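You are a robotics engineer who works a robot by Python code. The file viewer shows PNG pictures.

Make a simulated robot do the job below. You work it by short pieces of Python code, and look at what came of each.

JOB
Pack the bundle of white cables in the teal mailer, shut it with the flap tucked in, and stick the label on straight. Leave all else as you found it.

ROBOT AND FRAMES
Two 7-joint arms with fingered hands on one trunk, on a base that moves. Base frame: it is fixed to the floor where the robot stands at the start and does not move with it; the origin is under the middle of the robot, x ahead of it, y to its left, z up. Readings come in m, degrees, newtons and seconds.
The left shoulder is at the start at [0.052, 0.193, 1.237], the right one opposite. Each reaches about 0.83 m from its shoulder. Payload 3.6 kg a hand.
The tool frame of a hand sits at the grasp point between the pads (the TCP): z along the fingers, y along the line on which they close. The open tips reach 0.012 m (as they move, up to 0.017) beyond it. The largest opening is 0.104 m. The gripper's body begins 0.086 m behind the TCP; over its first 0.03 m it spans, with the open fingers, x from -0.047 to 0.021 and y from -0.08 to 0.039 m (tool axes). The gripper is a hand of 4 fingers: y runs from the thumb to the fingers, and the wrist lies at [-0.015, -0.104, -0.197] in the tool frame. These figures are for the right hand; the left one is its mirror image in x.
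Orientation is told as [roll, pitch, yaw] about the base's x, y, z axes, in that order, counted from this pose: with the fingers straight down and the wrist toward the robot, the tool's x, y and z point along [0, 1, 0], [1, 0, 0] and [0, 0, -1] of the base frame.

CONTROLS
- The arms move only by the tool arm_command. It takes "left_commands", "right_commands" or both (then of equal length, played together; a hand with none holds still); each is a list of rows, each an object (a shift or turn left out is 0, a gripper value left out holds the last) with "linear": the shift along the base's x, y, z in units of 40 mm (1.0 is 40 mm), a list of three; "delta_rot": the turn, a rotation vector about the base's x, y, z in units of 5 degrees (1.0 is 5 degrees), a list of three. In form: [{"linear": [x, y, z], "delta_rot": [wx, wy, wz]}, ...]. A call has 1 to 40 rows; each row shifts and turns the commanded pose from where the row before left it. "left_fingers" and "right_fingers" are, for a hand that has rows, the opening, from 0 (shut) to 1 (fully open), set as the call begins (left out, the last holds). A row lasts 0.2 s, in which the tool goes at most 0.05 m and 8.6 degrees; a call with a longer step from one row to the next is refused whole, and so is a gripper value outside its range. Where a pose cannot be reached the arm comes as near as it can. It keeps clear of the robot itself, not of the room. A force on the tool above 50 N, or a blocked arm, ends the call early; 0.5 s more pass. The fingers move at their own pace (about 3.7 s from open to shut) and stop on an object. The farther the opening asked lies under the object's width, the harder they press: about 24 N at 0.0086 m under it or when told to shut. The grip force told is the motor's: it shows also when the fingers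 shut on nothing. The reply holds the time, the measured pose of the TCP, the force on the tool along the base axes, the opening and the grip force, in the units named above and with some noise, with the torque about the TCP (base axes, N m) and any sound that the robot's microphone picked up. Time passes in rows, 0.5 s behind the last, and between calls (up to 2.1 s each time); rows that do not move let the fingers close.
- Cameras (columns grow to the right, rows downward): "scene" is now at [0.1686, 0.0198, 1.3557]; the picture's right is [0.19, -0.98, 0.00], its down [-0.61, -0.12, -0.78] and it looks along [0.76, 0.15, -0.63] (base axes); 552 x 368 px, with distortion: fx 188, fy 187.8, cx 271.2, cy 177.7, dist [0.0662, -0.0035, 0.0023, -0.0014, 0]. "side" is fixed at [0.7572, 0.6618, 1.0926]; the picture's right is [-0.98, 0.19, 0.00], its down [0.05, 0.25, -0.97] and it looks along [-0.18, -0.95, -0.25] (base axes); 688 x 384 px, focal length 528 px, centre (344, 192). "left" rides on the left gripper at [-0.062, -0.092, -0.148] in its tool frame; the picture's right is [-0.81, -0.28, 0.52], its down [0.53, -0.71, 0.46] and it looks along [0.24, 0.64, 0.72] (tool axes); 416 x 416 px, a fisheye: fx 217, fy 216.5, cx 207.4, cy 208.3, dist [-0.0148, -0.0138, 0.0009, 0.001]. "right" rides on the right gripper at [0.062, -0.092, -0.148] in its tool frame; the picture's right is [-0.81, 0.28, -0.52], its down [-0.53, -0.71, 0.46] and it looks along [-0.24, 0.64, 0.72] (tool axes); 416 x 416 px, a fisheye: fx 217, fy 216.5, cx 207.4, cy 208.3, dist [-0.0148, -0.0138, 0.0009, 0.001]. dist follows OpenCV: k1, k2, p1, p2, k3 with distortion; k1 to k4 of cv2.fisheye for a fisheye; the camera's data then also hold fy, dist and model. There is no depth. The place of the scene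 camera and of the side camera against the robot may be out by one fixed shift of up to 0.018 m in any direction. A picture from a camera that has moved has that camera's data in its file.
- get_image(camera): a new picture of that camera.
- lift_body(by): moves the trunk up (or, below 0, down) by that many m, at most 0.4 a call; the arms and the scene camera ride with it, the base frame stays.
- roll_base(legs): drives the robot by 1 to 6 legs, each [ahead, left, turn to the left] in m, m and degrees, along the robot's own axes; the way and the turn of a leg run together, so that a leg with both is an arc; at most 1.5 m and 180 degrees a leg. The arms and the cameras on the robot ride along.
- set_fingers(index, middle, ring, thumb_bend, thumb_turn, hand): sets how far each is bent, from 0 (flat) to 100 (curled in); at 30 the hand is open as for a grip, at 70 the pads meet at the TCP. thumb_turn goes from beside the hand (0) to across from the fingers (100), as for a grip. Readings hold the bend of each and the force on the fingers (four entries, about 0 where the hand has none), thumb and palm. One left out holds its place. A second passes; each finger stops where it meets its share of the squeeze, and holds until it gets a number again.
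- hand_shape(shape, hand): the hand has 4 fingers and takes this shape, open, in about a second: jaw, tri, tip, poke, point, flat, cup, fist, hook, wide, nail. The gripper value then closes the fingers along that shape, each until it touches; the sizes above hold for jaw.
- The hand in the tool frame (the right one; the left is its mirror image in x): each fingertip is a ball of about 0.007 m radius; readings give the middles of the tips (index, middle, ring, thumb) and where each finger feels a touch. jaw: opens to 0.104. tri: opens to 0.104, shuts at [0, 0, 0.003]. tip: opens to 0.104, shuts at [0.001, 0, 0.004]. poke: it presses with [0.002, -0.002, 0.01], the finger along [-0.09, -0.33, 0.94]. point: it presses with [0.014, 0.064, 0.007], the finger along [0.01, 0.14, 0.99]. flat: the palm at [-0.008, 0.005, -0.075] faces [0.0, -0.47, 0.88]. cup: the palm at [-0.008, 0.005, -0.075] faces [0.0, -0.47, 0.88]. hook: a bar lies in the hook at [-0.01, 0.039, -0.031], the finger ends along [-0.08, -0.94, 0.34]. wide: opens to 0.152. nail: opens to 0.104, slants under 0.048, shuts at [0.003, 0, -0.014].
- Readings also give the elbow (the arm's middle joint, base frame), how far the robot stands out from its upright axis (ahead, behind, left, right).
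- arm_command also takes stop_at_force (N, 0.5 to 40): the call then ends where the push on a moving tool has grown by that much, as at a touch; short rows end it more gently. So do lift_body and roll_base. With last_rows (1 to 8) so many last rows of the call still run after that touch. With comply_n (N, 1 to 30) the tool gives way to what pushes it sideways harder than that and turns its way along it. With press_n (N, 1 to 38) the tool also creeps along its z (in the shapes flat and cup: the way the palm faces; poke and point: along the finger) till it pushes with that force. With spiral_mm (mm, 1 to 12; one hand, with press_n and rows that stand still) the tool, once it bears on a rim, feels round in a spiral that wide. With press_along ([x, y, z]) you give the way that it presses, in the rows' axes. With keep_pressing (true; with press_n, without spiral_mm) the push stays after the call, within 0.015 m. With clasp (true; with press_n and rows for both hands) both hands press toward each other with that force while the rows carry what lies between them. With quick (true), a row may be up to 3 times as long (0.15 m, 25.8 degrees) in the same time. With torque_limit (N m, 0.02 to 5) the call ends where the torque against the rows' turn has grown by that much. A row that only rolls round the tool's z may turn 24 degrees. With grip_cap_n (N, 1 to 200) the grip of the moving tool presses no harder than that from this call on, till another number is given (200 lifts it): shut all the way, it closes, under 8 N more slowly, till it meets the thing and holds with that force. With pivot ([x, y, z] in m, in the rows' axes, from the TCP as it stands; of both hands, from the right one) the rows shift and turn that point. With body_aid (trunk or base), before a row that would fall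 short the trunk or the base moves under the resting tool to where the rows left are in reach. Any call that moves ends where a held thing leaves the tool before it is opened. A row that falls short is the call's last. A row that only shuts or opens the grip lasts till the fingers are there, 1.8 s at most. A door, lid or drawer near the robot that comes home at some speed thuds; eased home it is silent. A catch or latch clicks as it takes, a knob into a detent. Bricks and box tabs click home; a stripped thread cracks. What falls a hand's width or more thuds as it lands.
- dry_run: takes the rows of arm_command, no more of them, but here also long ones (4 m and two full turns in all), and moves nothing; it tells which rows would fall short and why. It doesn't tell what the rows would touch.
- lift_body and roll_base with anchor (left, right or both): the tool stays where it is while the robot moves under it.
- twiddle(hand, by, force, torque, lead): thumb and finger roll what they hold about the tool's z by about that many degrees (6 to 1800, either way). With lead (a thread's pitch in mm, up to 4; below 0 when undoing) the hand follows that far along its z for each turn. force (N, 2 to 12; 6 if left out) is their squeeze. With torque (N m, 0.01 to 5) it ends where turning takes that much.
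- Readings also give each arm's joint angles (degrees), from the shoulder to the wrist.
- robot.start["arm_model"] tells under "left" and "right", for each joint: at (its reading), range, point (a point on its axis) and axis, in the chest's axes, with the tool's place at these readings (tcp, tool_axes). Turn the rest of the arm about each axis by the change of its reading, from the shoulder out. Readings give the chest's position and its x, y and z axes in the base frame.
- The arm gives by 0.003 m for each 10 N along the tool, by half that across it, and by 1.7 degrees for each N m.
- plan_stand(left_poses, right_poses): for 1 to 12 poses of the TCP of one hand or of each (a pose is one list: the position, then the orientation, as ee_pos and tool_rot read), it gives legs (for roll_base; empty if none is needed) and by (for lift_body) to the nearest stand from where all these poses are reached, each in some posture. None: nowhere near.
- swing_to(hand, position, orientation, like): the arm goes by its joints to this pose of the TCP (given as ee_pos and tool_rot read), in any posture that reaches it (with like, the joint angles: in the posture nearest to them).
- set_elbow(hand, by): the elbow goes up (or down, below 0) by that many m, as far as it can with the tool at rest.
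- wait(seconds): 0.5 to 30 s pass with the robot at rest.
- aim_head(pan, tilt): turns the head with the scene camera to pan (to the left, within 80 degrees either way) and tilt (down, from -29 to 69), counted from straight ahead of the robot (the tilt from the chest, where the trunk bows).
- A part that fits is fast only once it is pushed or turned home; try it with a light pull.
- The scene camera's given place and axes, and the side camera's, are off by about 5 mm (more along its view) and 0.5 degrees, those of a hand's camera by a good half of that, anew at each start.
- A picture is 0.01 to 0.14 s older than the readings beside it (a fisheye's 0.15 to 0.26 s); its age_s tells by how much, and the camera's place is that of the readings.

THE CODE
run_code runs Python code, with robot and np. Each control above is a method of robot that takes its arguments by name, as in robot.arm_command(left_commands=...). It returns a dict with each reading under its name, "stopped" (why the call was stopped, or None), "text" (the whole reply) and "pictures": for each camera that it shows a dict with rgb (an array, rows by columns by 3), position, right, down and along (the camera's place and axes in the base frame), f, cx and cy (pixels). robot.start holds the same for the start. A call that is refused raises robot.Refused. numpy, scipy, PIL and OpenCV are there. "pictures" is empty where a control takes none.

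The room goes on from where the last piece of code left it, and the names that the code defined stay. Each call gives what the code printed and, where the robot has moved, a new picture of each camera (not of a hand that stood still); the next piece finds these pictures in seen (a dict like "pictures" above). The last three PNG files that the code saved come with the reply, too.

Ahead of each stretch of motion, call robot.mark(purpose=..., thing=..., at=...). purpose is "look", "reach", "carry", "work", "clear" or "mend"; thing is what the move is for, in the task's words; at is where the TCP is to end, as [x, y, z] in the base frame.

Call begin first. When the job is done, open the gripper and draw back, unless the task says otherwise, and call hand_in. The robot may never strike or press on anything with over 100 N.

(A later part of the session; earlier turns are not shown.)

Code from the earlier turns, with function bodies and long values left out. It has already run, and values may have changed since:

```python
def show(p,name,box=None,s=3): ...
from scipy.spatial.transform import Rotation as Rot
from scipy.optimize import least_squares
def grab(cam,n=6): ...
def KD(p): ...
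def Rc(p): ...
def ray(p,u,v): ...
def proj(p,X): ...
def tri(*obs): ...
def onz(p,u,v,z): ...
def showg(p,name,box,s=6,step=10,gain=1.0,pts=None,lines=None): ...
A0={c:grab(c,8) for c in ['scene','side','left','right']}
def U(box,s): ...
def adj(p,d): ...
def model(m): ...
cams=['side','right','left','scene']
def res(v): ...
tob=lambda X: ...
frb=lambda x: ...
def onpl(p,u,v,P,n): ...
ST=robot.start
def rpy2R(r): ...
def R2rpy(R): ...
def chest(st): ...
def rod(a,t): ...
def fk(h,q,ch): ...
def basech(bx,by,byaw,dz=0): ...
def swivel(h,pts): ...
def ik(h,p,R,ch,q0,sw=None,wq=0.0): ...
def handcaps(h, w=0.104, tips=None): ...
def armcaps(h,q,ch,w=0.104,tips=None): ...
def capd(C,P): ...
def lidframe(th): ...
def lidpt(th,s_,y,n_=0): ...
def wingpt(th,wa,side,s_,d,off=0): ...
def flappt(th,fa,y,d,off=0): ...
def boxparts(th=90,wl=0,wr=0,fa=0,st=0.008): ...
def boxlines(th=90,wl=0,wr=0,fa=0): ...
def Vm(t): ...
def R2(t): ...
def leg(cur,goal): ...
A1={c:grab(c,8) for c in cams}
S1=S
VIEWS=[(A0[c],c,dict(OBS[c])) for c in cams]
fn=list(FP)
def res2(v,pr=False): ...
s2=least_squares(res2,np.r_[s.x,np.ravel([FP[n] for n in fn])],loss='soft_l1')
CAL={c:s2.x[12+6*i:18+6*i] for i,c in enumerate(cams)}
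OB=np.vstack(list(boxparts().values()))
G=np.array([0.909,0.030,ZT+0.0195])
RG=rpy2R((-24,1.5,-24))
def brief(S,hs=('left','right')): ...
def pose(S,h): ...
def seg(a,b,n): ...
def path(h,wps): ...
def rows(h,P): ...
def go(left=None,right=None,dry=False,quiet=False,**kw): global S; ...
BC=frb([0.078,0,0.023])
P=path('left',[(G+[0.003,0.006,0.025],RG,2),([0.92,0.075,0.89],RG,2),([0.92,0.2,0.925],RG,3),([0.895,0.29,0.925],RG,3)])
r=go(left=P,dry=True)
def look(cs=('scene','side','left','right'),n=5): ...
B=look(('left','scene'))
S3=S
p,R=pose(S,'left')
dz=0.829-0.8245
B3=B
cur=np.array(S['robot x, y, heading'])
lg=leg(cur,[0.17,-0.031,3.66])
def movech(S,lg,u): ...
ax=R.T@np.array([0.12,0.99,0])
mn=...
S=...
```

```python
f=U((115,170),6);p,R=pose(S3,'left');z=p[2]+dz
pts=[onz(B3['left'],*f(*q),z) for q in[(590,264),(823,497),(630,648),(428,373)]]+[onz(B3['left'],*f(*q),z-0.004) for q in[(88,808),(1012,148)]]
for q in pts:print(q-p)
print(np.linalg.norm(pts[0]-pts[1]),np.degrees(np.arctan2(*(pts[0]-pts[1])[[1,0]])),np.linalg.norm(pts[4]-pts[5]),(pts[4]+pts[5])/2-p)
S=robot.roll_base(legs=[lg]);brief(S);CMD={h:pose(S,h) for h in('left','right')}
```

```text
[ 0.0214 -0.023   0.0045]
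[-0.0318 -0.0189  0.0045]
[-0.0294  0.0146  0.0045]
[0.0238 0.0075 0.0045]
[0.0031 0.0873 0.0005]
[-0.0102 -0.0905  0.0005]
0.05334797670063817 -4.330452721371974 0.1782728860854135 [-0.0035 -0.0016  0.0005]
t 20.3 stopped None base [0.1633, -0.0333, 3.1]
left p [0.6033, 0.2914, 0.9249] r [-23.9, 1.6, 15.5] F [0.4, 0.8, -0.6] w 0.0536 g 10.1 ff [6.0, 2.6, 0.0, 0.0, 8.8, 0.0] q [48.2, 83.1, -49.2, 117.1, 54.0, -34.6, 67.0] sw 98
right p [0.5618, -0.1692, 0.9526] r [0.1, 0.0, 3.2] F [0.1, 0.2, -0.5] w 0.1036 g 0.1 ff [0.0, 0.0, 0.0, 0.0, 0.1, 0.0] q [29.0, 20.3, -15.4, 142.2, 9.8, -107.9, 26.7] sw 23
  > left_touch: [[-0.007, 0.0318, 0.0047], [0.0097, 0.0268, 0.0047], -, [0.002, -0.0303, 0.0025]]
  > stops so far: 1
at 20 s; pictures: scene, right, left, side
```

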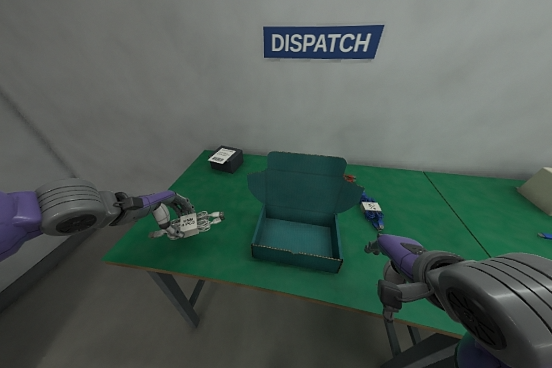

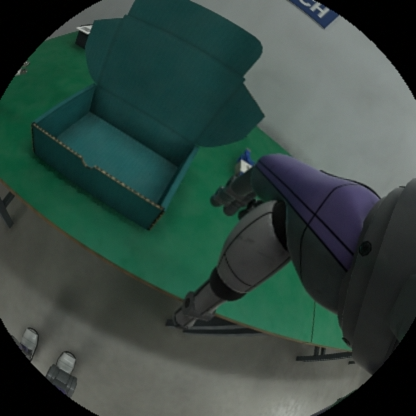

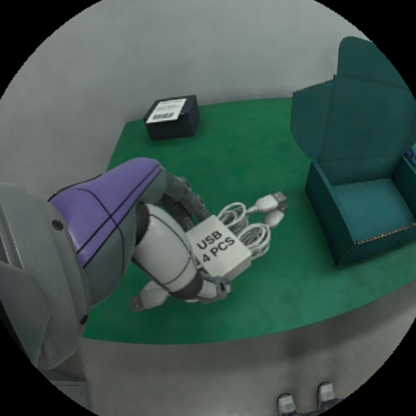

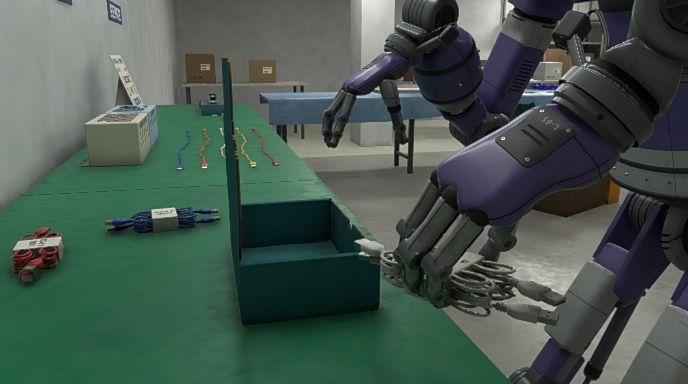

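```python
A4={c:grab(c,6) for c in cams};S4=S
RP=rpy2R((-24,1.3,-16.1));PL=frb([0.084,0.002,0.0235])
def toolcaps(h,p,R,w=0.104,tips=None): return [(R@a+p,R@b+p,r,n) for a,b,r,n in handcaps(h,w,tips)]
P=path('left',[(frb([0.05,0.12,0.123]),rpy2R((-24,1.3,-5)),5),(frb([0.078,0.02,0.115]),RP,3),(frb([0.084,0.002,0.095]),RP,2)])
print([capd(toolcaps('left',p,R,.056),OB) for p,R in P],capd(toolcaps('left',PL,RP,.08),OB))
r=go(left=P+[(PL,RP)],dry=True)
if 'every row is in reach' in r['text']:
    go(left=P)
    B=look(('left','scene','right'));showg(B['left'],'a.png',(60,60,416,416),3,20,1.5,lines=boxlines());showg(B['right'],'b.png',(0,0,270,270),4,20,1.5,lines=boxlines())
```

```text
[(0.1248, 'f'), (0.0921, 'f'), (0.0638, 'f'), (0.0462, 'f'), (0.0299, 'f'), (0.0182, 'f'), (0.007, 'f'), (-0.0025, 'f'), (-0.0055, 'f'), (-0.0077, 'f')] (-0.0075, 'f')
every row is in reach
t 22.7 stopped None base [0.1634, -0.0329, 3.1]
left p [0.704, 0.0053, 0.8986] r [-23.8, 1.4, -15.9] F [-1.0, 0.0, -2.2] w 0.0536 g 10.5 ff [6.1, 2.0, 0.0, 0.0, 8.2, 0.0] q [70.2, 31.3, -59.8, 92.1, 54.6, -54.1, 39.1] sw 61
  > left_touch: [[-0.0068, 0.0329, 0.0035], [0.0099, 0.026, 0.0056], -, [0.0021, -0.0295, 0.0017]]
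  > left joints allow a turn about the tool's z of: [90.0, -130.0]
  > stops so far: 1
at 23 s; pictures: scene, left, side, a.png, b.png
```

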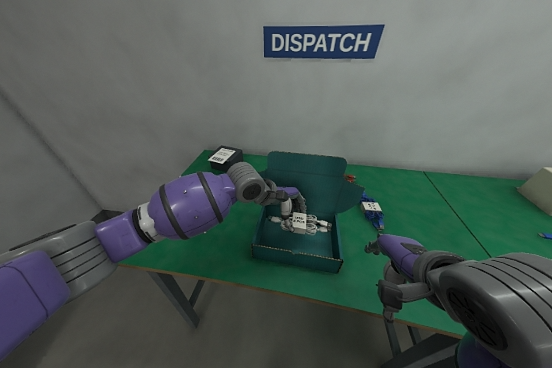

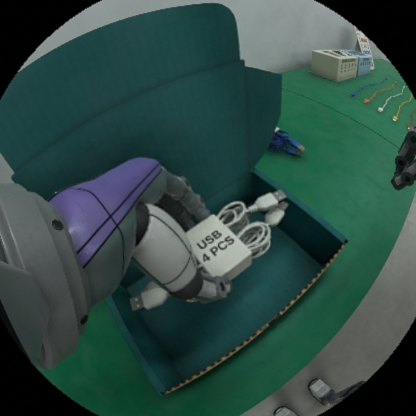

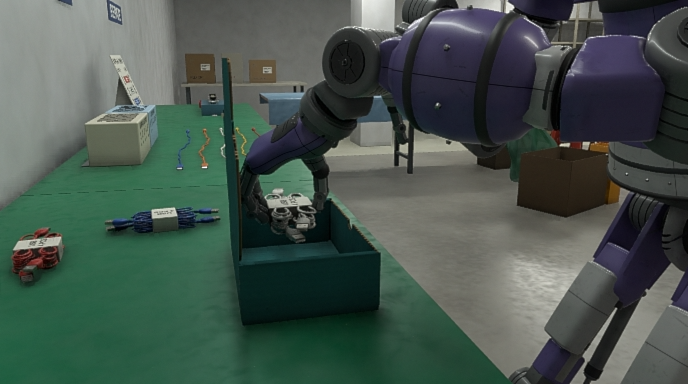

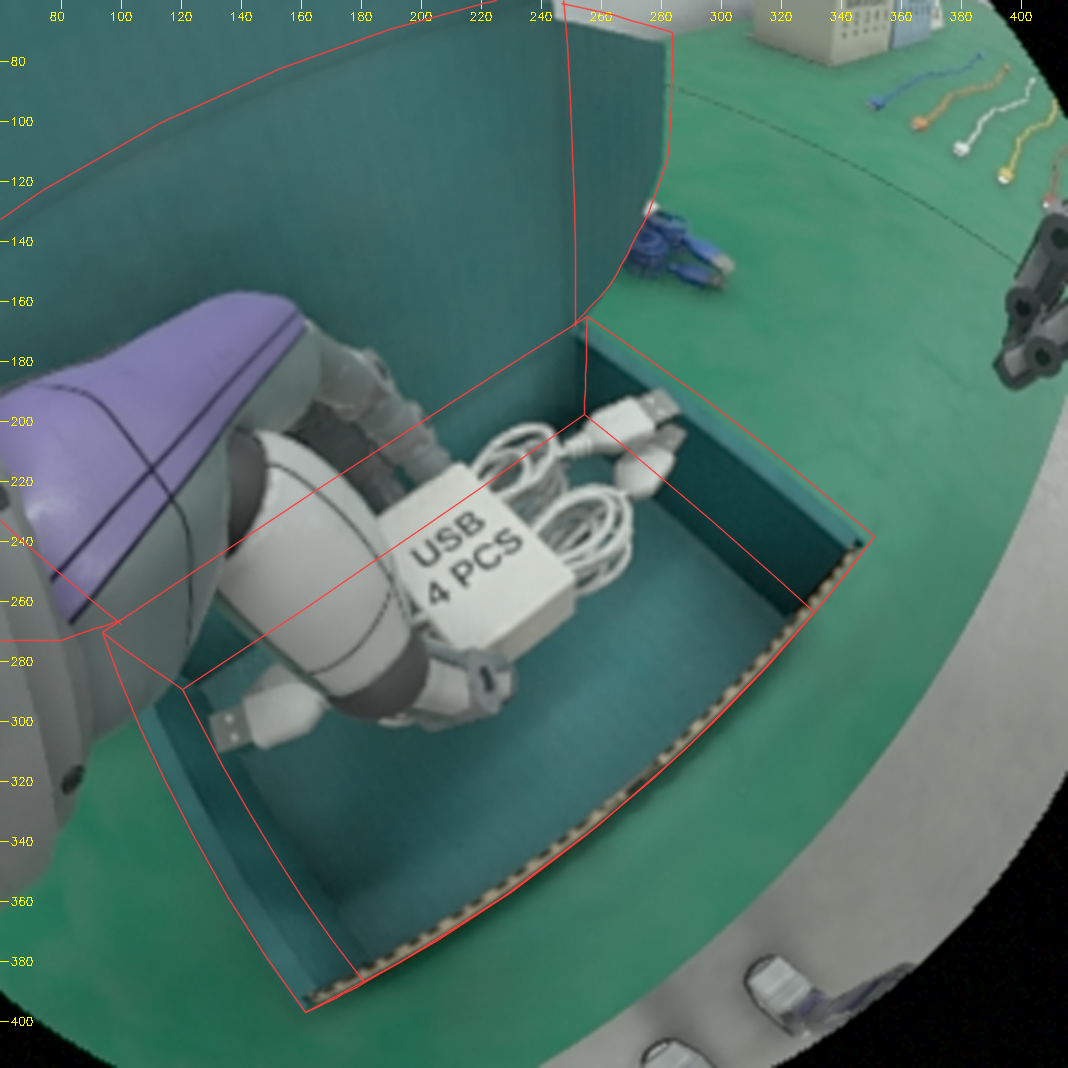

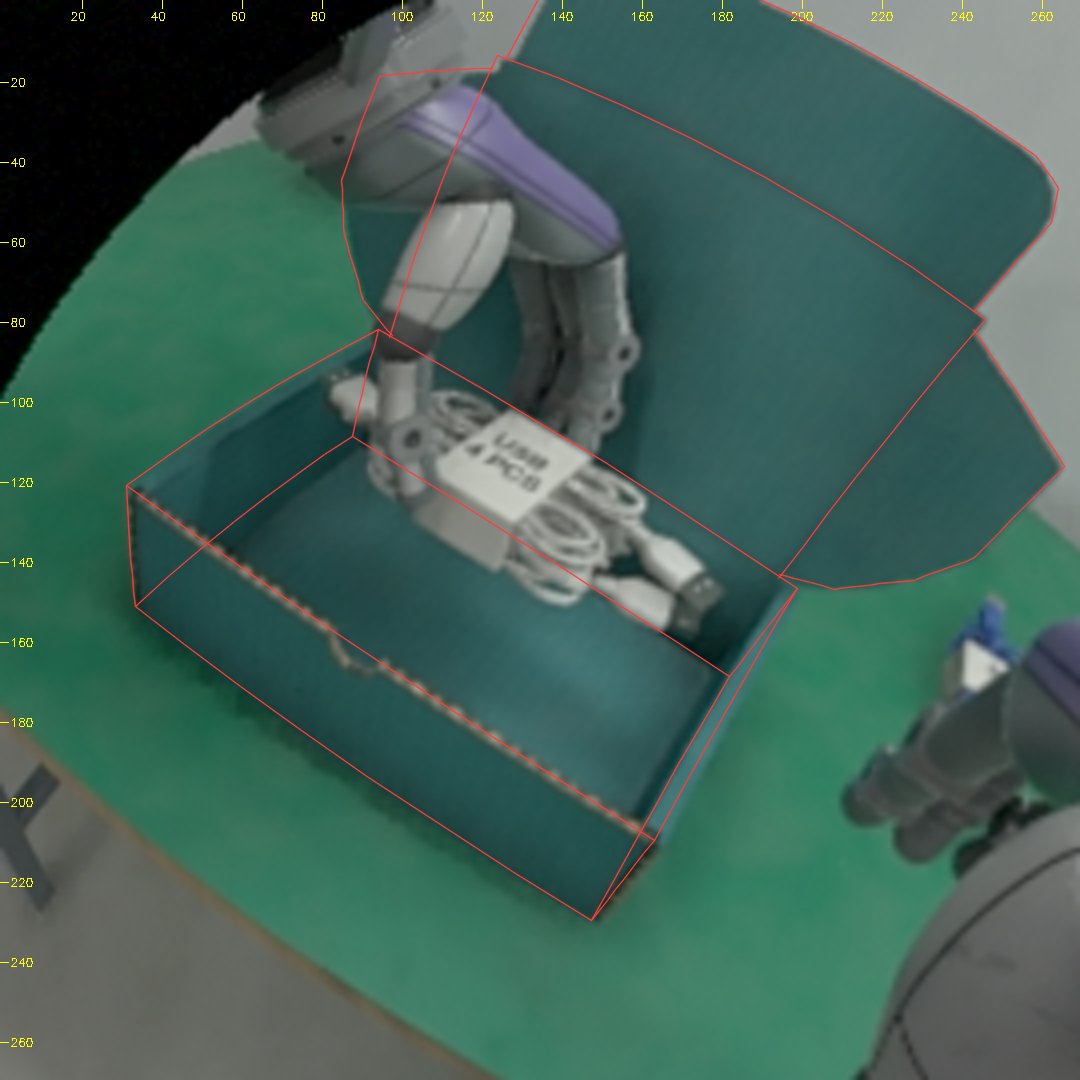

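```python
A5={c:grab(c,6) for c in cams};S5=S
PL=frb([0.067,0.001,0.0235])
print(capd(toolcaps('left',PL,RP,tips=S['left_fingertips']),OB),capd(toolcaps('left',PL,RP,.068),OB),capd([c for c in toolcaps('left',PL,RP,.068) if c[3][0]=='t'],OB))
go(left=path('left',[(frb([0.069,0.001,0.08]),RP,2),(PL+[0,0,.007],RP,4)]))
go(left=path('left',[(PL-[0,0,.003],RP,3)]),stop_at_force=2.5)
```

```text
(0.0131, 'f') (0.0064, 'f') (0.0193, 'tt')
t 24.3 stopped None base [0.1634, -0.0329, 3.1]
left p [0.6874, 0.0025, 0.8364] r [-23.8, 1.3, -15.9] F [0.3, 0.4, -1.2] w 0.0533 g 10.2 ff [6.2, 2.0, 0.0, 0.0, 8.3, 0.0] q [64.3, 30.7, -62.5, 88.7, 50.4, -46.2, 38.2] sw 62
  > left_touch: [[-0.0068, 0.0328, 0.0047], [0.0104, 0.0268, 0.0047], -, [0.0022, -0.0301, 0.0017]]
  > left joints allow a turn about the tool's z of: [80.0, -130.0]
  > stops so far: 1
t 25.9 stopped stopped in row 3 (left hand): the force on the tool changed by as much as was asked; the commanded pose now lies on the row's line, as far along as the tool got base [0.1634, -0.0329, 3.1]
left p [0.6887, 0.003, 0.8266] r [-23.9, 1.1, -16.0] F [0.1, -0.1, 1.5] w 0.0532 g 9.7 ff [6.2, 2.1, 0.1, 0.0, 8.5, 0.0] q [63.7, 30.2, -62.7, 87.4, 50.2, -45.1, 37.5] sw 62
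  > left_touch: [[-0.0068, 0.0333, 0.0037], [0.01, 0.0269, 0.0054], -, [0.0011, -0.0305, 0.0017]]
  > left joints allow a turn about the tool's z of: [80.0, -130.0]
  > stops so far: 1
  > stopped in row 3 (left hand): the force on the tool changed by as much as was asked; the commanded pose now lies on the row's line, as far along as the tool got
at 26 s; pictures: scene, left, side
```

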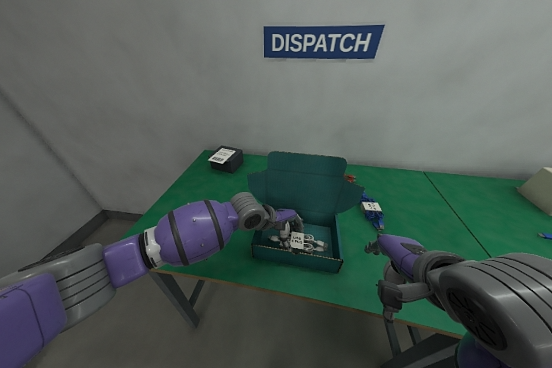

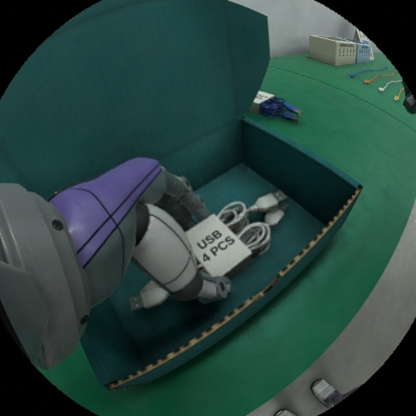

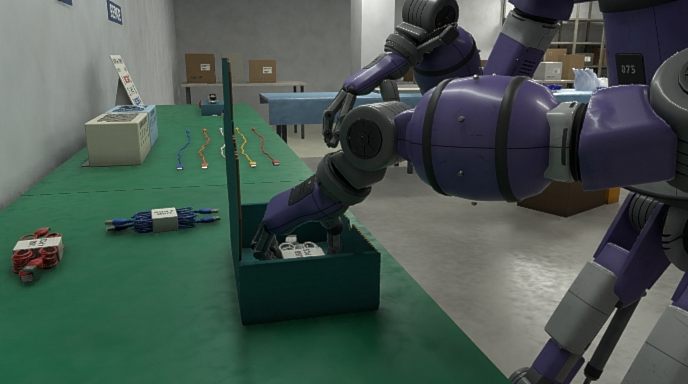

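```python
A6={c:grab(c,6) for c in cams};S6=S
showg(A5['left'],'a.png',(0,30,380,416),3,20,1.9)
showg(A4['left'],'b.png',(130,25,416,285),4,20,1.9)
showg(A4['right'],'c.png',(15,0,280,240),5,20,1.9)
for A,Sx in((A0,ST),(A1,S1),(A4,S4),(A5,S5),(A6,S6)):
    for h in('left','right'):
        p,R=pose(Sx,h);print(h,(A[h]['position']-p)@R,A[h]['along']@R,A[h]['right']@R)
```

```text
left [-0.062  -0.0918 -0.1494] [0.2433 0.645  0.7244] [-0.8118 -0.2733  0.5161]
right [ 0.063  -0.0932 -0.1492] [-0.2434  0.6437  0.7256] [-0.8112  0.2749 -0.516 ]
left [-0.0616 -0.0928 -0.1479] [0.2413 0.6437 0.7263] [-0.8103 -0.2783  0.5159]
right [ 0.0643 -0.0957 -0.1477] [-0.2476  0.6448  0.7231] [-0.81    0.2718 -0.5196]
left [-0.0623 -0.0938 -0.1492] [0.244  0.6446 0.7245] [-0.8104 -0.2748  0.5174]
right [ 0.0639 -0.0914 -0.1479] [-0.246   0.6437  0.7247] [-0.8095  0.2748 -0.5189]
left [-0.061  -0.0913 -0.1491] [0.2422 0.6439 0.7258] [-0.8103 -0.2773  0.5163]
right [ 0.0631 -0.0927 -0.1477] [-0.245   0.6454  0.7236] [-0.8086  0.2756 -0.5198]
left [-0.0618 -0.0935 -0.148 ] [0.2461 0.6442 0.7241] [-0.8106 -0.2729  0.5182]
right [ 0.0631 -0.0926 -0.1478] [-0.2451  0.6452  0.7237] [-0.8086  0.2757 -0.5197]
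at 26 s; pictures: a.png, b.png, c.png
```

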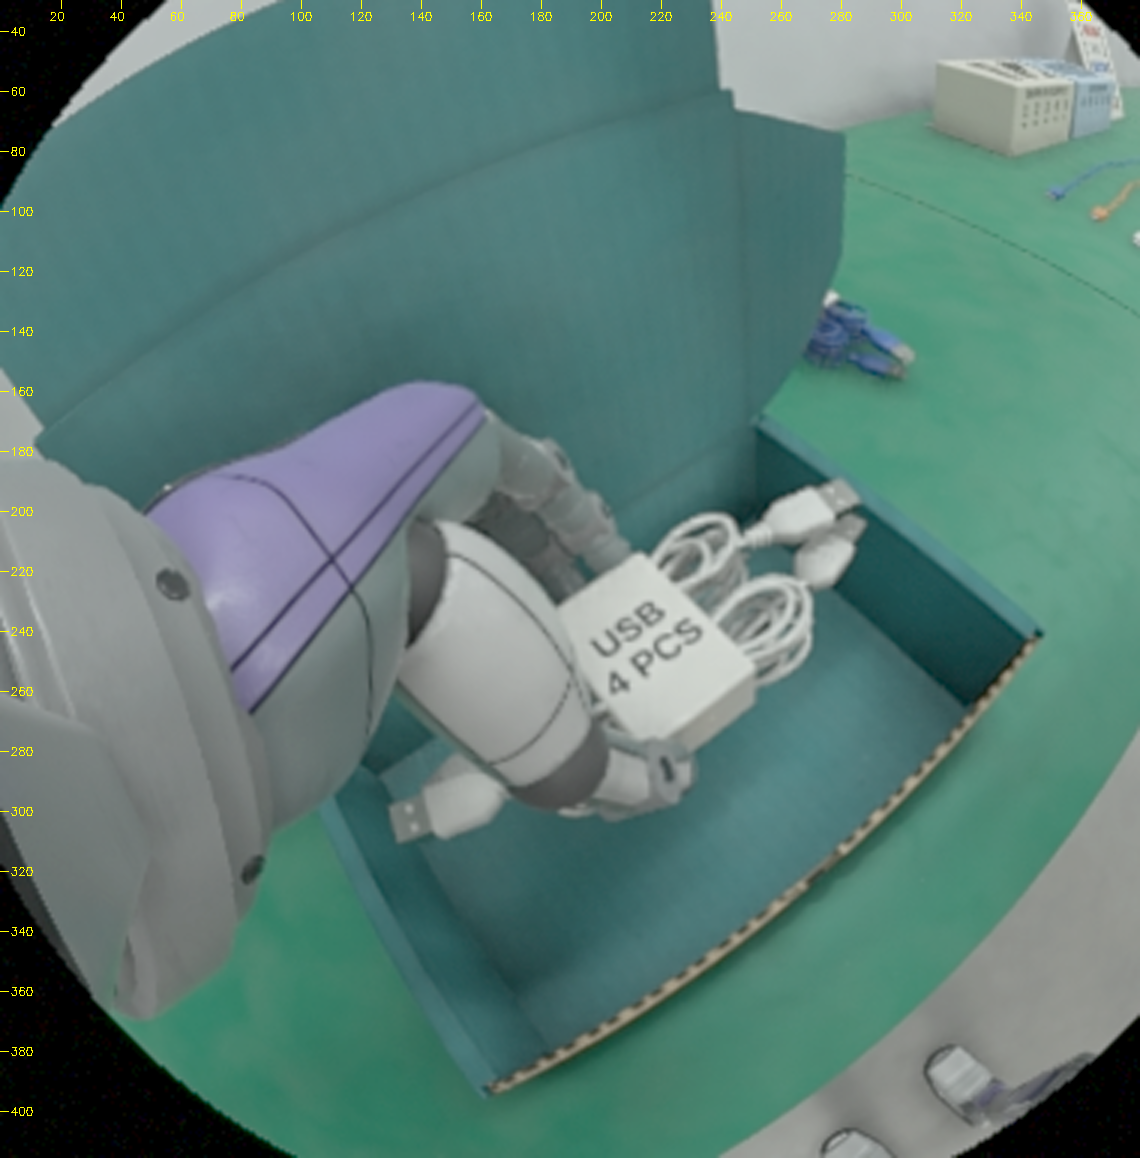

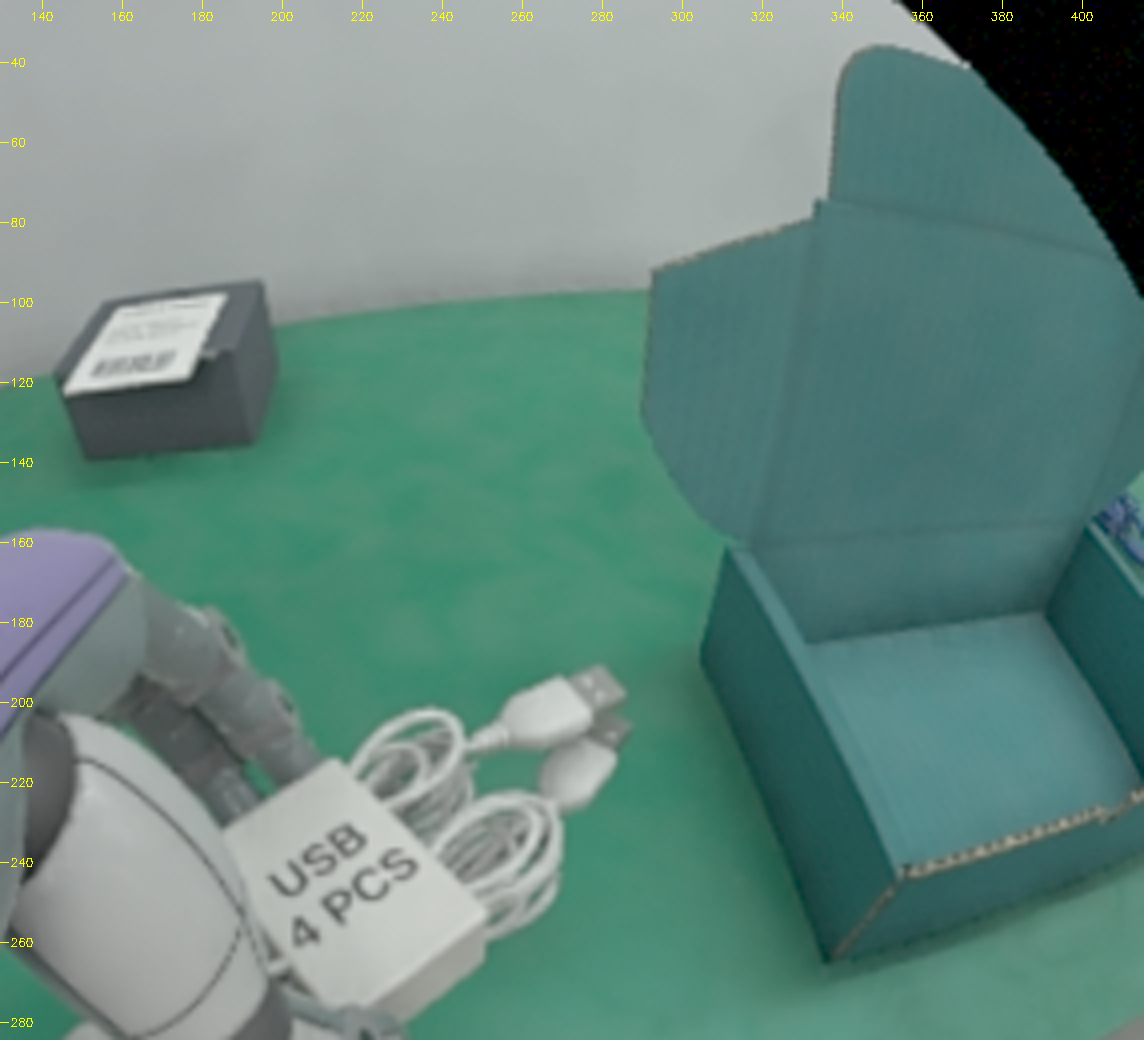

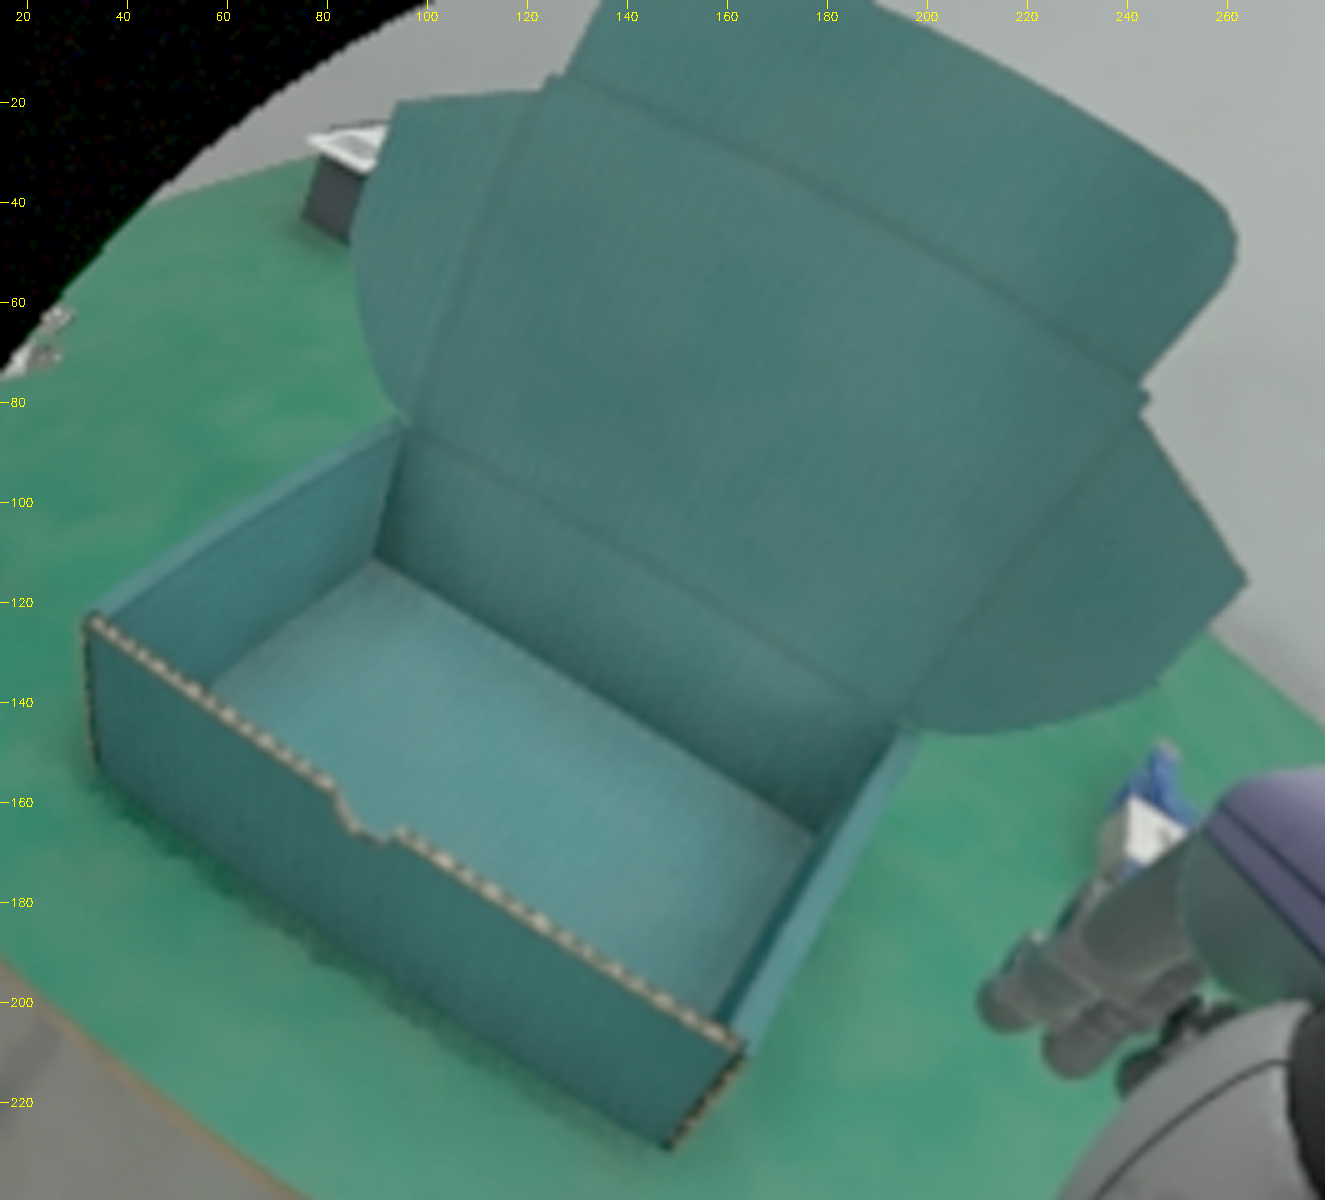

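```python
f5,f4,g4=U((0,30),3),U((130,25),4),U((15,0),5)
VIEWS=VIEWS[:6]
VIEWS.append((A5['left'],'left',dict(FLT=f5(486,1099),FRT=f5(1046,635),WR=f5(846,132),CR=f5(733,90),CL=f5(33,441))))
VIEWS.append((A4['left'],'left',dict(FLT=f4(900,878),FLB=f4(830,964),BLB=f4(699,660),BLT=f4(725,545),WL=f4(652,270),CL=f4(815,201),NL=f4(62,394),NR=f4(192,379),FR=f4(228,293),FL=f4(114,303),k1=f4(255,445))))
VIEWS.append((A4['right'],'right',dict(FLT=g4(83,617),FLB=g4(93,765),FRT=g4(748,1052),FRB=g4(670,1152),BLT=g4(396,413),BRT=g4(924,733),WL=g4(397,101),WR=g4(1250,581),CL=g4(548,74),CR=g4(1152,396))))
nv=len(VIEWS);n0=36+3*len(fn)
def res3(v,pr=False):
    M=model(v[:12]);M.update({n:v[36+3*i:39+3*i] for i,n in enumerate(fn)});r=[]
    for k in('WL','WR','CL','CR'):M[k]=M[k]-[.002,0,0]
    for k in('FLB','FRB','BLB'):M[k]=M[k]+[0,0,.001]
    for j,(p,c,ob) in enumerate(VIEWS):
        i=cams.index(c);dv=v[n0+6*j:n0+6*j+6];q=adj(p,v[12+6*i:18+6*i]+(dv if c!='side' else 0));e=proj(q,[M[n] for n in ob])-np.array(list(ob.values()));r+=list(e.ravel()/0.6)
        r+=list(dv[:3]/.0008)+list(dv[3:]/.002)
        if pr:print(c,np.abs(e).max().round(1),dv)
    for i,c in enumerate(cams):
        d=v[12+6*i:18+6*i];big=c in('side','scene');r+=list(d[:3]/(0.009 if big else 0.002))+list(d[3:]/np.radians(0.4 if big else 0.22))
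    r+=[(M['k1'][2]-v[2])/.001,(M['k2'][2]-v[2])/.001]
    return np.array(r)
s3=least_squares(res3,np.r_[s2.x,np.zeros(6*nv)],x_scale=1e-3);res3(s3.x,1);print(s3.cost,s3.x[:12],np.degrees(s3.x[[3,7]]));print(np.sqrt(np.diag(np.linalg.inv(s3.jac.T@s3.jac)))[:12])
print(s3.x[12:36].reshape(4,6));FP={n:s3.x[36+3*i:39+3*i] for i,n in enumerate(fn)};print(FP)
CAL={c:s3.x[12+6*i:18+6*i] for i,c in enumerate(cams)}
def tipsw(S,h):
    p,R=pose(S,h);return np.array(S[h+'_fingertips'])@R.T+p
showg(adj(A4['side'],CAL['side']),'a.png',(300,80,560,330),4,20,1.7,pts=np.vstack([tipsw(S4,'left'),tipsw(S4,'right')]))
showg(adj(A0['side'],CAL['side']),'b.png',(410,100,620,240),5,20,1.7,pts=np.vstack([tipsw(ST,'left'),tipsw(ST,'right')]))
```

```text
side 1.1 [-0. -0.  0.  0. -0.  0.]
right 1.5 [ 0.0003  0.0004 -0.0006 -0.0009 -0.0001  0.0003]
left 0.8 [ 0.0006  0.0008  0.0003  0.0017 -0.0004 -0.0006]
scene 1.2 [ 0.0001  0.      0.0001  0.     -0.0003 -0.0002]
right 1.7 [-0.0001 -0.0002  0.0012  0.0012 -0.0012  0.001 ]
left 0.8 [-0.0002  0.0001 -0.0004  0.0009  0.001  -0.0007]
left 0.7 [ 0.     -0.0003 -0.0013 -0.0006  0.0001  0.0017]
left 1.2 [-0.0002 -0.0007  0.0007 -0.0012 -0.0003 -0.0005]
right 0.6 [-0.0002 -0.0002 -0.0001  0.0001  0.0009 -0.0019]
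60.645228778701025 [ 0.6215 -0.0044  0.8014  0.0662  0.1552  0.242   0.0684  0.0071  0.1684  0.1214  0.1103  0.1487] [3.7955 0.4089]
[0.0011 0.001  0.0018 0.0024 0.0007 0.0009 0.0005 0.0065 0.0007 0.0007 0.0005 0.0007]
[[-0.0002  0.0058  0.0103 -0.0031  0.005   0.0022]
 [-0.0004 -0.0004  0.0032  0.0012 -0.0013 -0.0026]
 [ 0.0013 -0.0008 -0.0041  0.0032  0.0015 -0.0007]
 [ 0.0065  0.0043  0.0165  0.0006 -0.004  -0.0029]]
{'b1': array([0.8816, 0.0448, 0.8263]), 'b2': array([0.9367, 0.045 , 0.8264]), 'b3': array([0.9376, 0.0059, 0.827 ]), 'b4': array([0.8824, 0.0039, 0.8255]), 'NL': array([0.961 , 0.4403, 0.8731]), 'NR': array([0.9516, 0.3621, 0.8713]), 'FR': array([1.0656, 0.3465, 0.8749]), 'FL': array([1.0758, 0.425 , 0.8763]), 'k1': array([0.982 , 0.3379, 0.8012]), 'k2': array([1.087 , 0.3236, 0.8015])}
at 26 s; pictures: a.png, b.png
```

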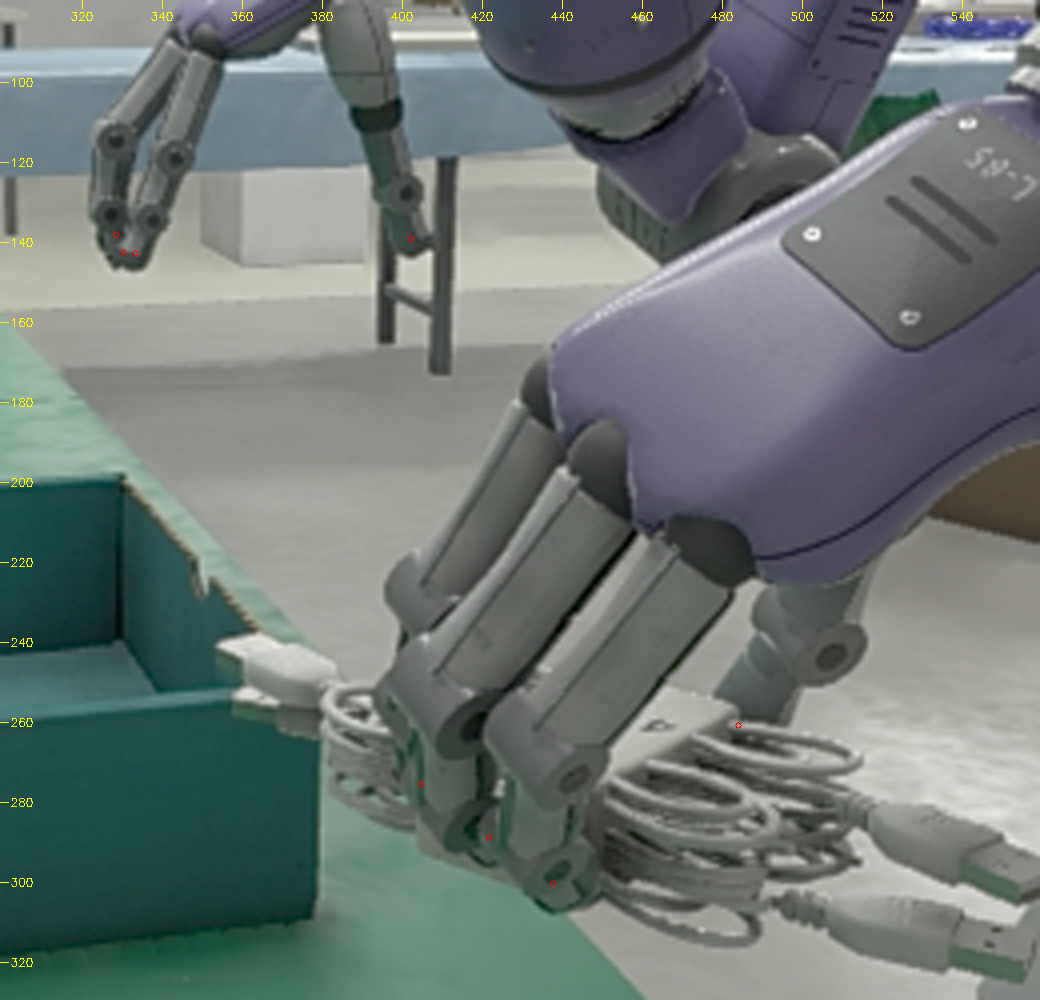

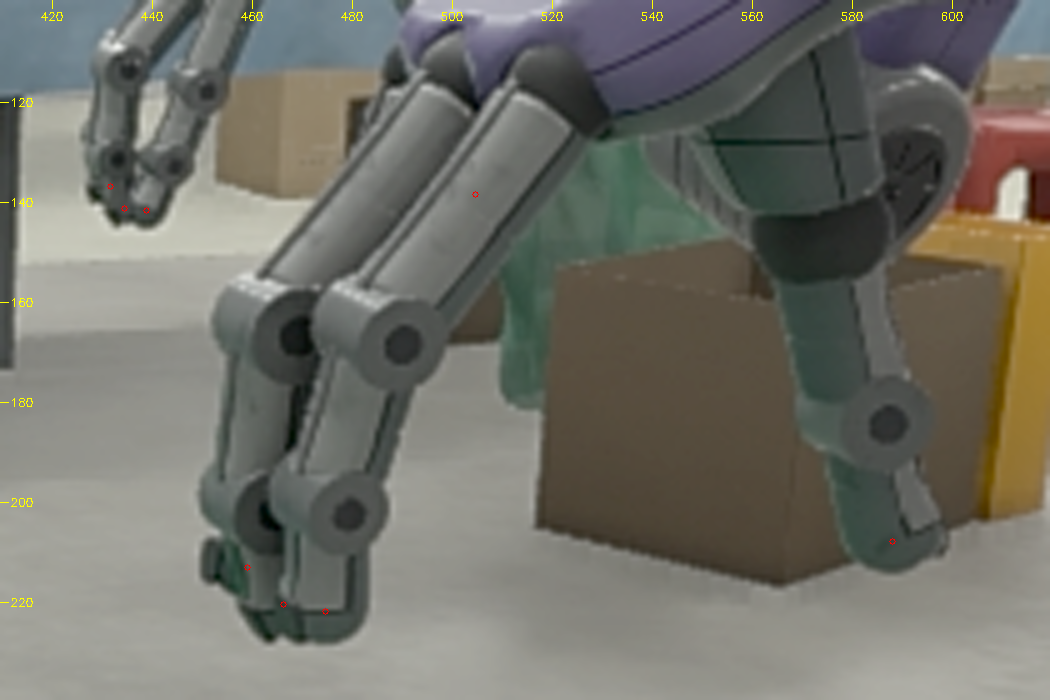

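```python
BO=np.array(s3.x[:3]);BY=s3.x[3];BD,BW,BH=s3.x[4:7];RB=Rot.from_euler('z',BY).as_matrix();ZT=BO[2];HX=BD-.0015;HZ=BH+.0005;LL=.1485;HY=.108
WS=[0.002,0.012,0.04,0.066,0.121,0.142];WD=[0.003,0.025,0.049,0.0605,0.0605,0.003]
OB=np.vstack(list(boxparts(st=.005).values()))
def bR(r): return RB@rpy2R(r)
def clr(h,P,w=0.104,ob=None,tips=None): return [capd(toolcaps(h,p,R,w,tips),OB if ob is None else ob) for p,R in P]
p0=CMD['left'][0]
P=path('left',[(p0+[0,0,.001],None,3),(p0+[-.002,0,.03],None,2),(frb([0.06,0.012,0.11]),bR((-22,-3,-16)),3)])
c=clr('left',P,0.07);print(c)
if min(c)[0]>0.002:
    robot.mark(purpose='clear',thing='bundle of white cables',at=P[-1][0].tolist())
    go(left=P,left_fingers=0.68)
```

```text
[(0.0053, 'f'), (0.0053, 'f'), (0.0053, 'f'), (0.005, 'f'), (0.0057, 'f'), (0.0087, 'f'), (0.0119, 'f'), (0.0151, 'f')]
t 28.7 stopped None base [0.1634, -0.0329, 3.1]
left p [0.6803, 0.0123, 0.912] r [-22.2, -2.8, -12.0] F [0.1, -0.8, 0.2] w 0.0695 g 0.0 ff [0.0, 0.0, 0.0, 0.0, 0.0, 0.0] q [65.1, 35.7, -57.7, 104.8, 42.4, -56.1, 50.2] sw 61
  > left joints allow a turn about the tool's z of: [140.0, -150.0]
  > stops so far: 1
at 29 s; pictures: scene, left, side
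```

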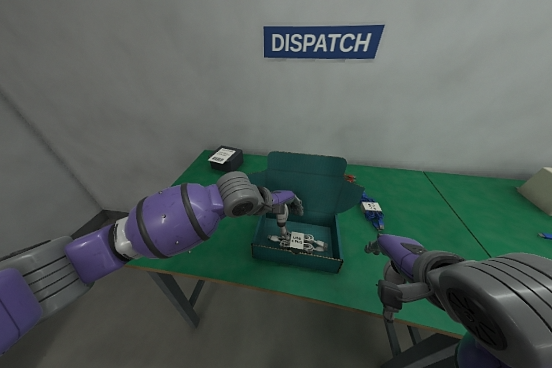

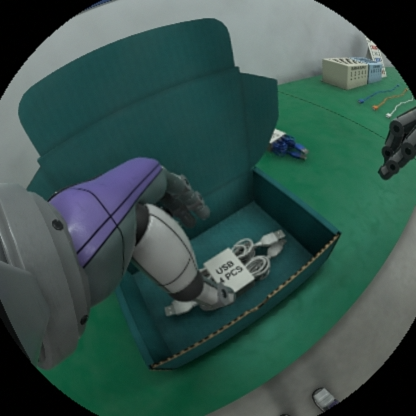

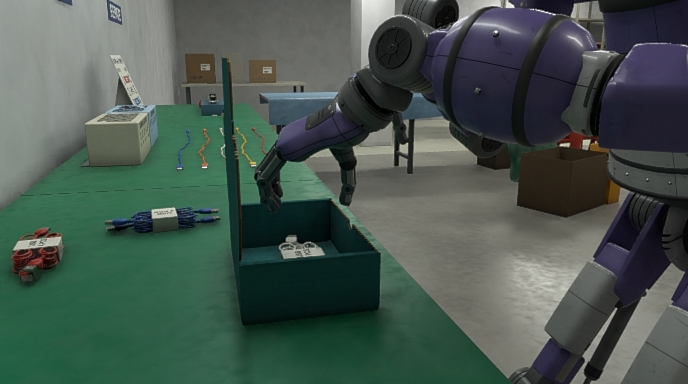

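```python
def tipoff(h,i,w):
    T=np.array([[-0.0065,w/2+.007,.0035],[0.011,w/2+.007,.004],[0.028,w/2+.008,0],[0,-w/2-.0075,.0025]])[i]
    return T*([1,1,1] if h=='left' else [-1,1,1])
def at_tip(h,i,w,Xb,R): return (frb(Xb)-R@tipoff(h,i,w),R)
def partsclr(h,p,R,w,st,tips=None,skip=()):
    C=[c for c in toolcaps(h,p,R,w,tips) if c[3] not in skip];return {k:capd(C,v) for k,v in boxparts(*st,st=.005).items() if capd(C,v)[0]<0.015}
WL_=0.08
def flap_pose(fa,d=None,off=0.0085):
    u=fa/128;R=bR((-8,-18-22*u,0))
    return at_tip('left',1,WL_,flappt(90,fa,0.025,0.047-0.009*u if d is None else d,off),R)
RR=bR((45,0,0));PR=frb([HX,-0.106,HZ+0.104])
for fa in (0,20,45,70,90,110,128):
    p,R=flap_pose(fa);print(fa,p,partsclr('left',p,R,WL_,(90,0,0,fa)),partsclr('left',p,R,WL_,(90,0,0,fa),skip=('ft',)),'R',partsclr('right',PR,RR,0.003,(90,0,0,fa)))
a=flap_pose(0,0.085,-0.015);b=flap_pose(0,0.08,0.016);c=flap_pose(0,0.047,0.014)
Pl=path('left',[(a[0]+[-.025,0,-.04],a[1],6),(*a,2),(*b,2),(*c,3),(None,None,1)])
Pr=path('right',[(PR-RR[:,2]*0.1+[-.04,0,0],RR,8),(PR-RR[:,2]*0.08,RR,2),(PR,RR,4)])
print(clr('left',Pl,WL_));print(clr('right',Pr,0.035))
go(left=Pl,right=Pr,dry=True)
go(left=Pl+[flap_pose(f) for f in np.linspace(0,128,12)],right=Pr+[Pr[-1]]*12,dry=True);
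```

```text
0 [0.7361 0.0179 1.0565] {'flap': (0.0009, 'ft')} {'flap': (0.0072, 'f')} R {'lid': (0.0012, 'ft'), 'wr': (0.0013, 'ft')}
20 [0.7206 0.0169 1.0525] {'flap': (0.0011, 'ft')} {'flap': (0.0117, 'f')} R {'lid': (0.0012, 'ft'), 'wr': (0.0013, 'ft')}
45 [0.7043 0.0158 1.0404] {'flap': (0.0014, 'ft')} {} R {'lid': (0.0012, 'ft'), 'wr': (0.0013, 'ft')}
70 [0.694  0.0151 1.0224] {'flap': (0.001, 'ft')} {} R {'lid': (0.0012, 'ft'), 'wr': (0.0013, 'ft')}
90 [0.6912 0.0149 1.006 ] {'flap': (0.001, 'ft')} {} R {'lid': (0.0012, 'ft'), 'wr': (0.0013, 'ft')}
110 [0.6934 0.0151 0.9896] {'flap': (0.0013, 'ft')} {} R {'lid': (0.0012, 'ft'), 'wr': (0.0013, 'ft')}
128 [0.6993 0.0155 0.9761] {'flap': (0.0012, 'ft')} {} R {'lid': (0.0012, 'ft'), 'flap': (0.0087, 't'), 'wr': (0.0013, 'ft')}
[(0.0155, 'f'), (0.0178, 'f'), (0.0198, 'f'), (0.0213, 'f'), (0.0228, 'f'), (0.0254, 'f'), (0.0198, 'ft'), (0.02, 'ft'), (0.013, 'ft'), (0.0166, 'ft'), (0.0094, 'ft'), (0.0067, 'ft'), (0.0061, 'ft'), (0.0061, 'ft')]
[(0.0926, 'ft'), (0.1019, 'ft'), (0.1021, 'f'), (0.0844, 'f'), (0.0656, 'f'), (0.0507, 'f'), (0.043, 'ft'), (0.0381, 'ft'), (0.0271, 'ft'), (0.0283, 'ft'), (0.0185, 'ft'), (0.017, 'ft'), (0.0171, 'ft'), (0.0139, 't')]
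every row is in reach
every row is in reach
at 29 s; pictures: scene, side
```

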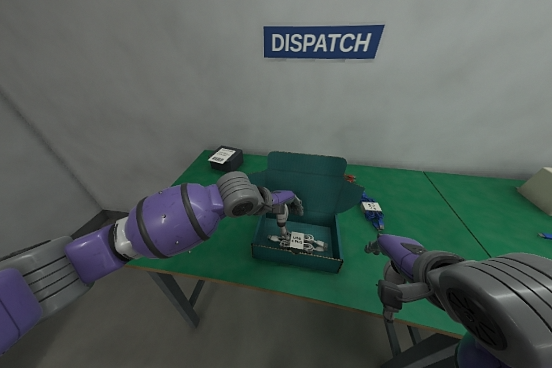

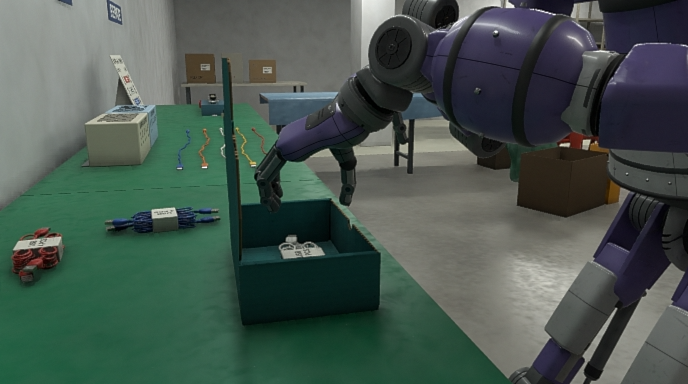

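```python
robot.mark(purpose='reach',thing='lid and flap of the teal mailer',at=Pl[-1][0].tolist())
go(left=Pl,right=Pr,left_fingers=WL_/0.104,right_fingers=0.33)
B=look();showg(B['side'],'a.png',(170,0,420,330),4,20,1.6,pts=np.vstack([tipsw(S,'left'),tipsw(S,'right')]));showg(B['right'],'b.png',(60,60,330,330),4,20,1.6,lines=boxlines())
print(tob(tipsw(S,'left')),tob(tipsw(S,'right')))
```

```text
t 31.9 stopped None base [0.1634, -0.0329, 3.1]
left p [0.7412, 0.0173, 1.0567] r [-8.2, -17.7, 3.5] F [0.8, -0.5, -0.1] w 0.0786 g 0.1 ff [0.0, 0.0, 0.1, 0.1, 0.0, 0.1] q [80.0, 25.6, -57.3, 110.4, 19.7, -84.9, 64.6] sw 57
right p [0.7821, -0.0983, 0.9738] r [44.8, -0.1, 4.0] F [0.5, 0.2, 0.0] w 0.0345 g 0.0 ff [0.0, 0.0, 0.0, 0.0, 0.0, 0.0] q [54.2, 11.8, -3.2, 85.2, 47.8, -73.2, 21.0] sw 12
  > left joints allow a turn about the tool's z of: [210.0, -110.0]
  > right joints allow a turn about the tool's z of: [110.0, -70.0]
  > stops so far: 1
[[0.1671 0.0068 0.2666]
 [0.1673 0.0239 0.2644]
 [0.167  0.0407 0.266 ]
 [0.0766 0.0143 0.2377]] [[ 0.1783 -0.097   0.1737]
 [ 0.1782 -0.1093  0.1619]
 [ 0.1791 -0.1235  0.1545]
 [ 0.1288 -0.1019  0.1701]]
at 32 s; pictures: scene, right, left, side, a.png, b.png
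```

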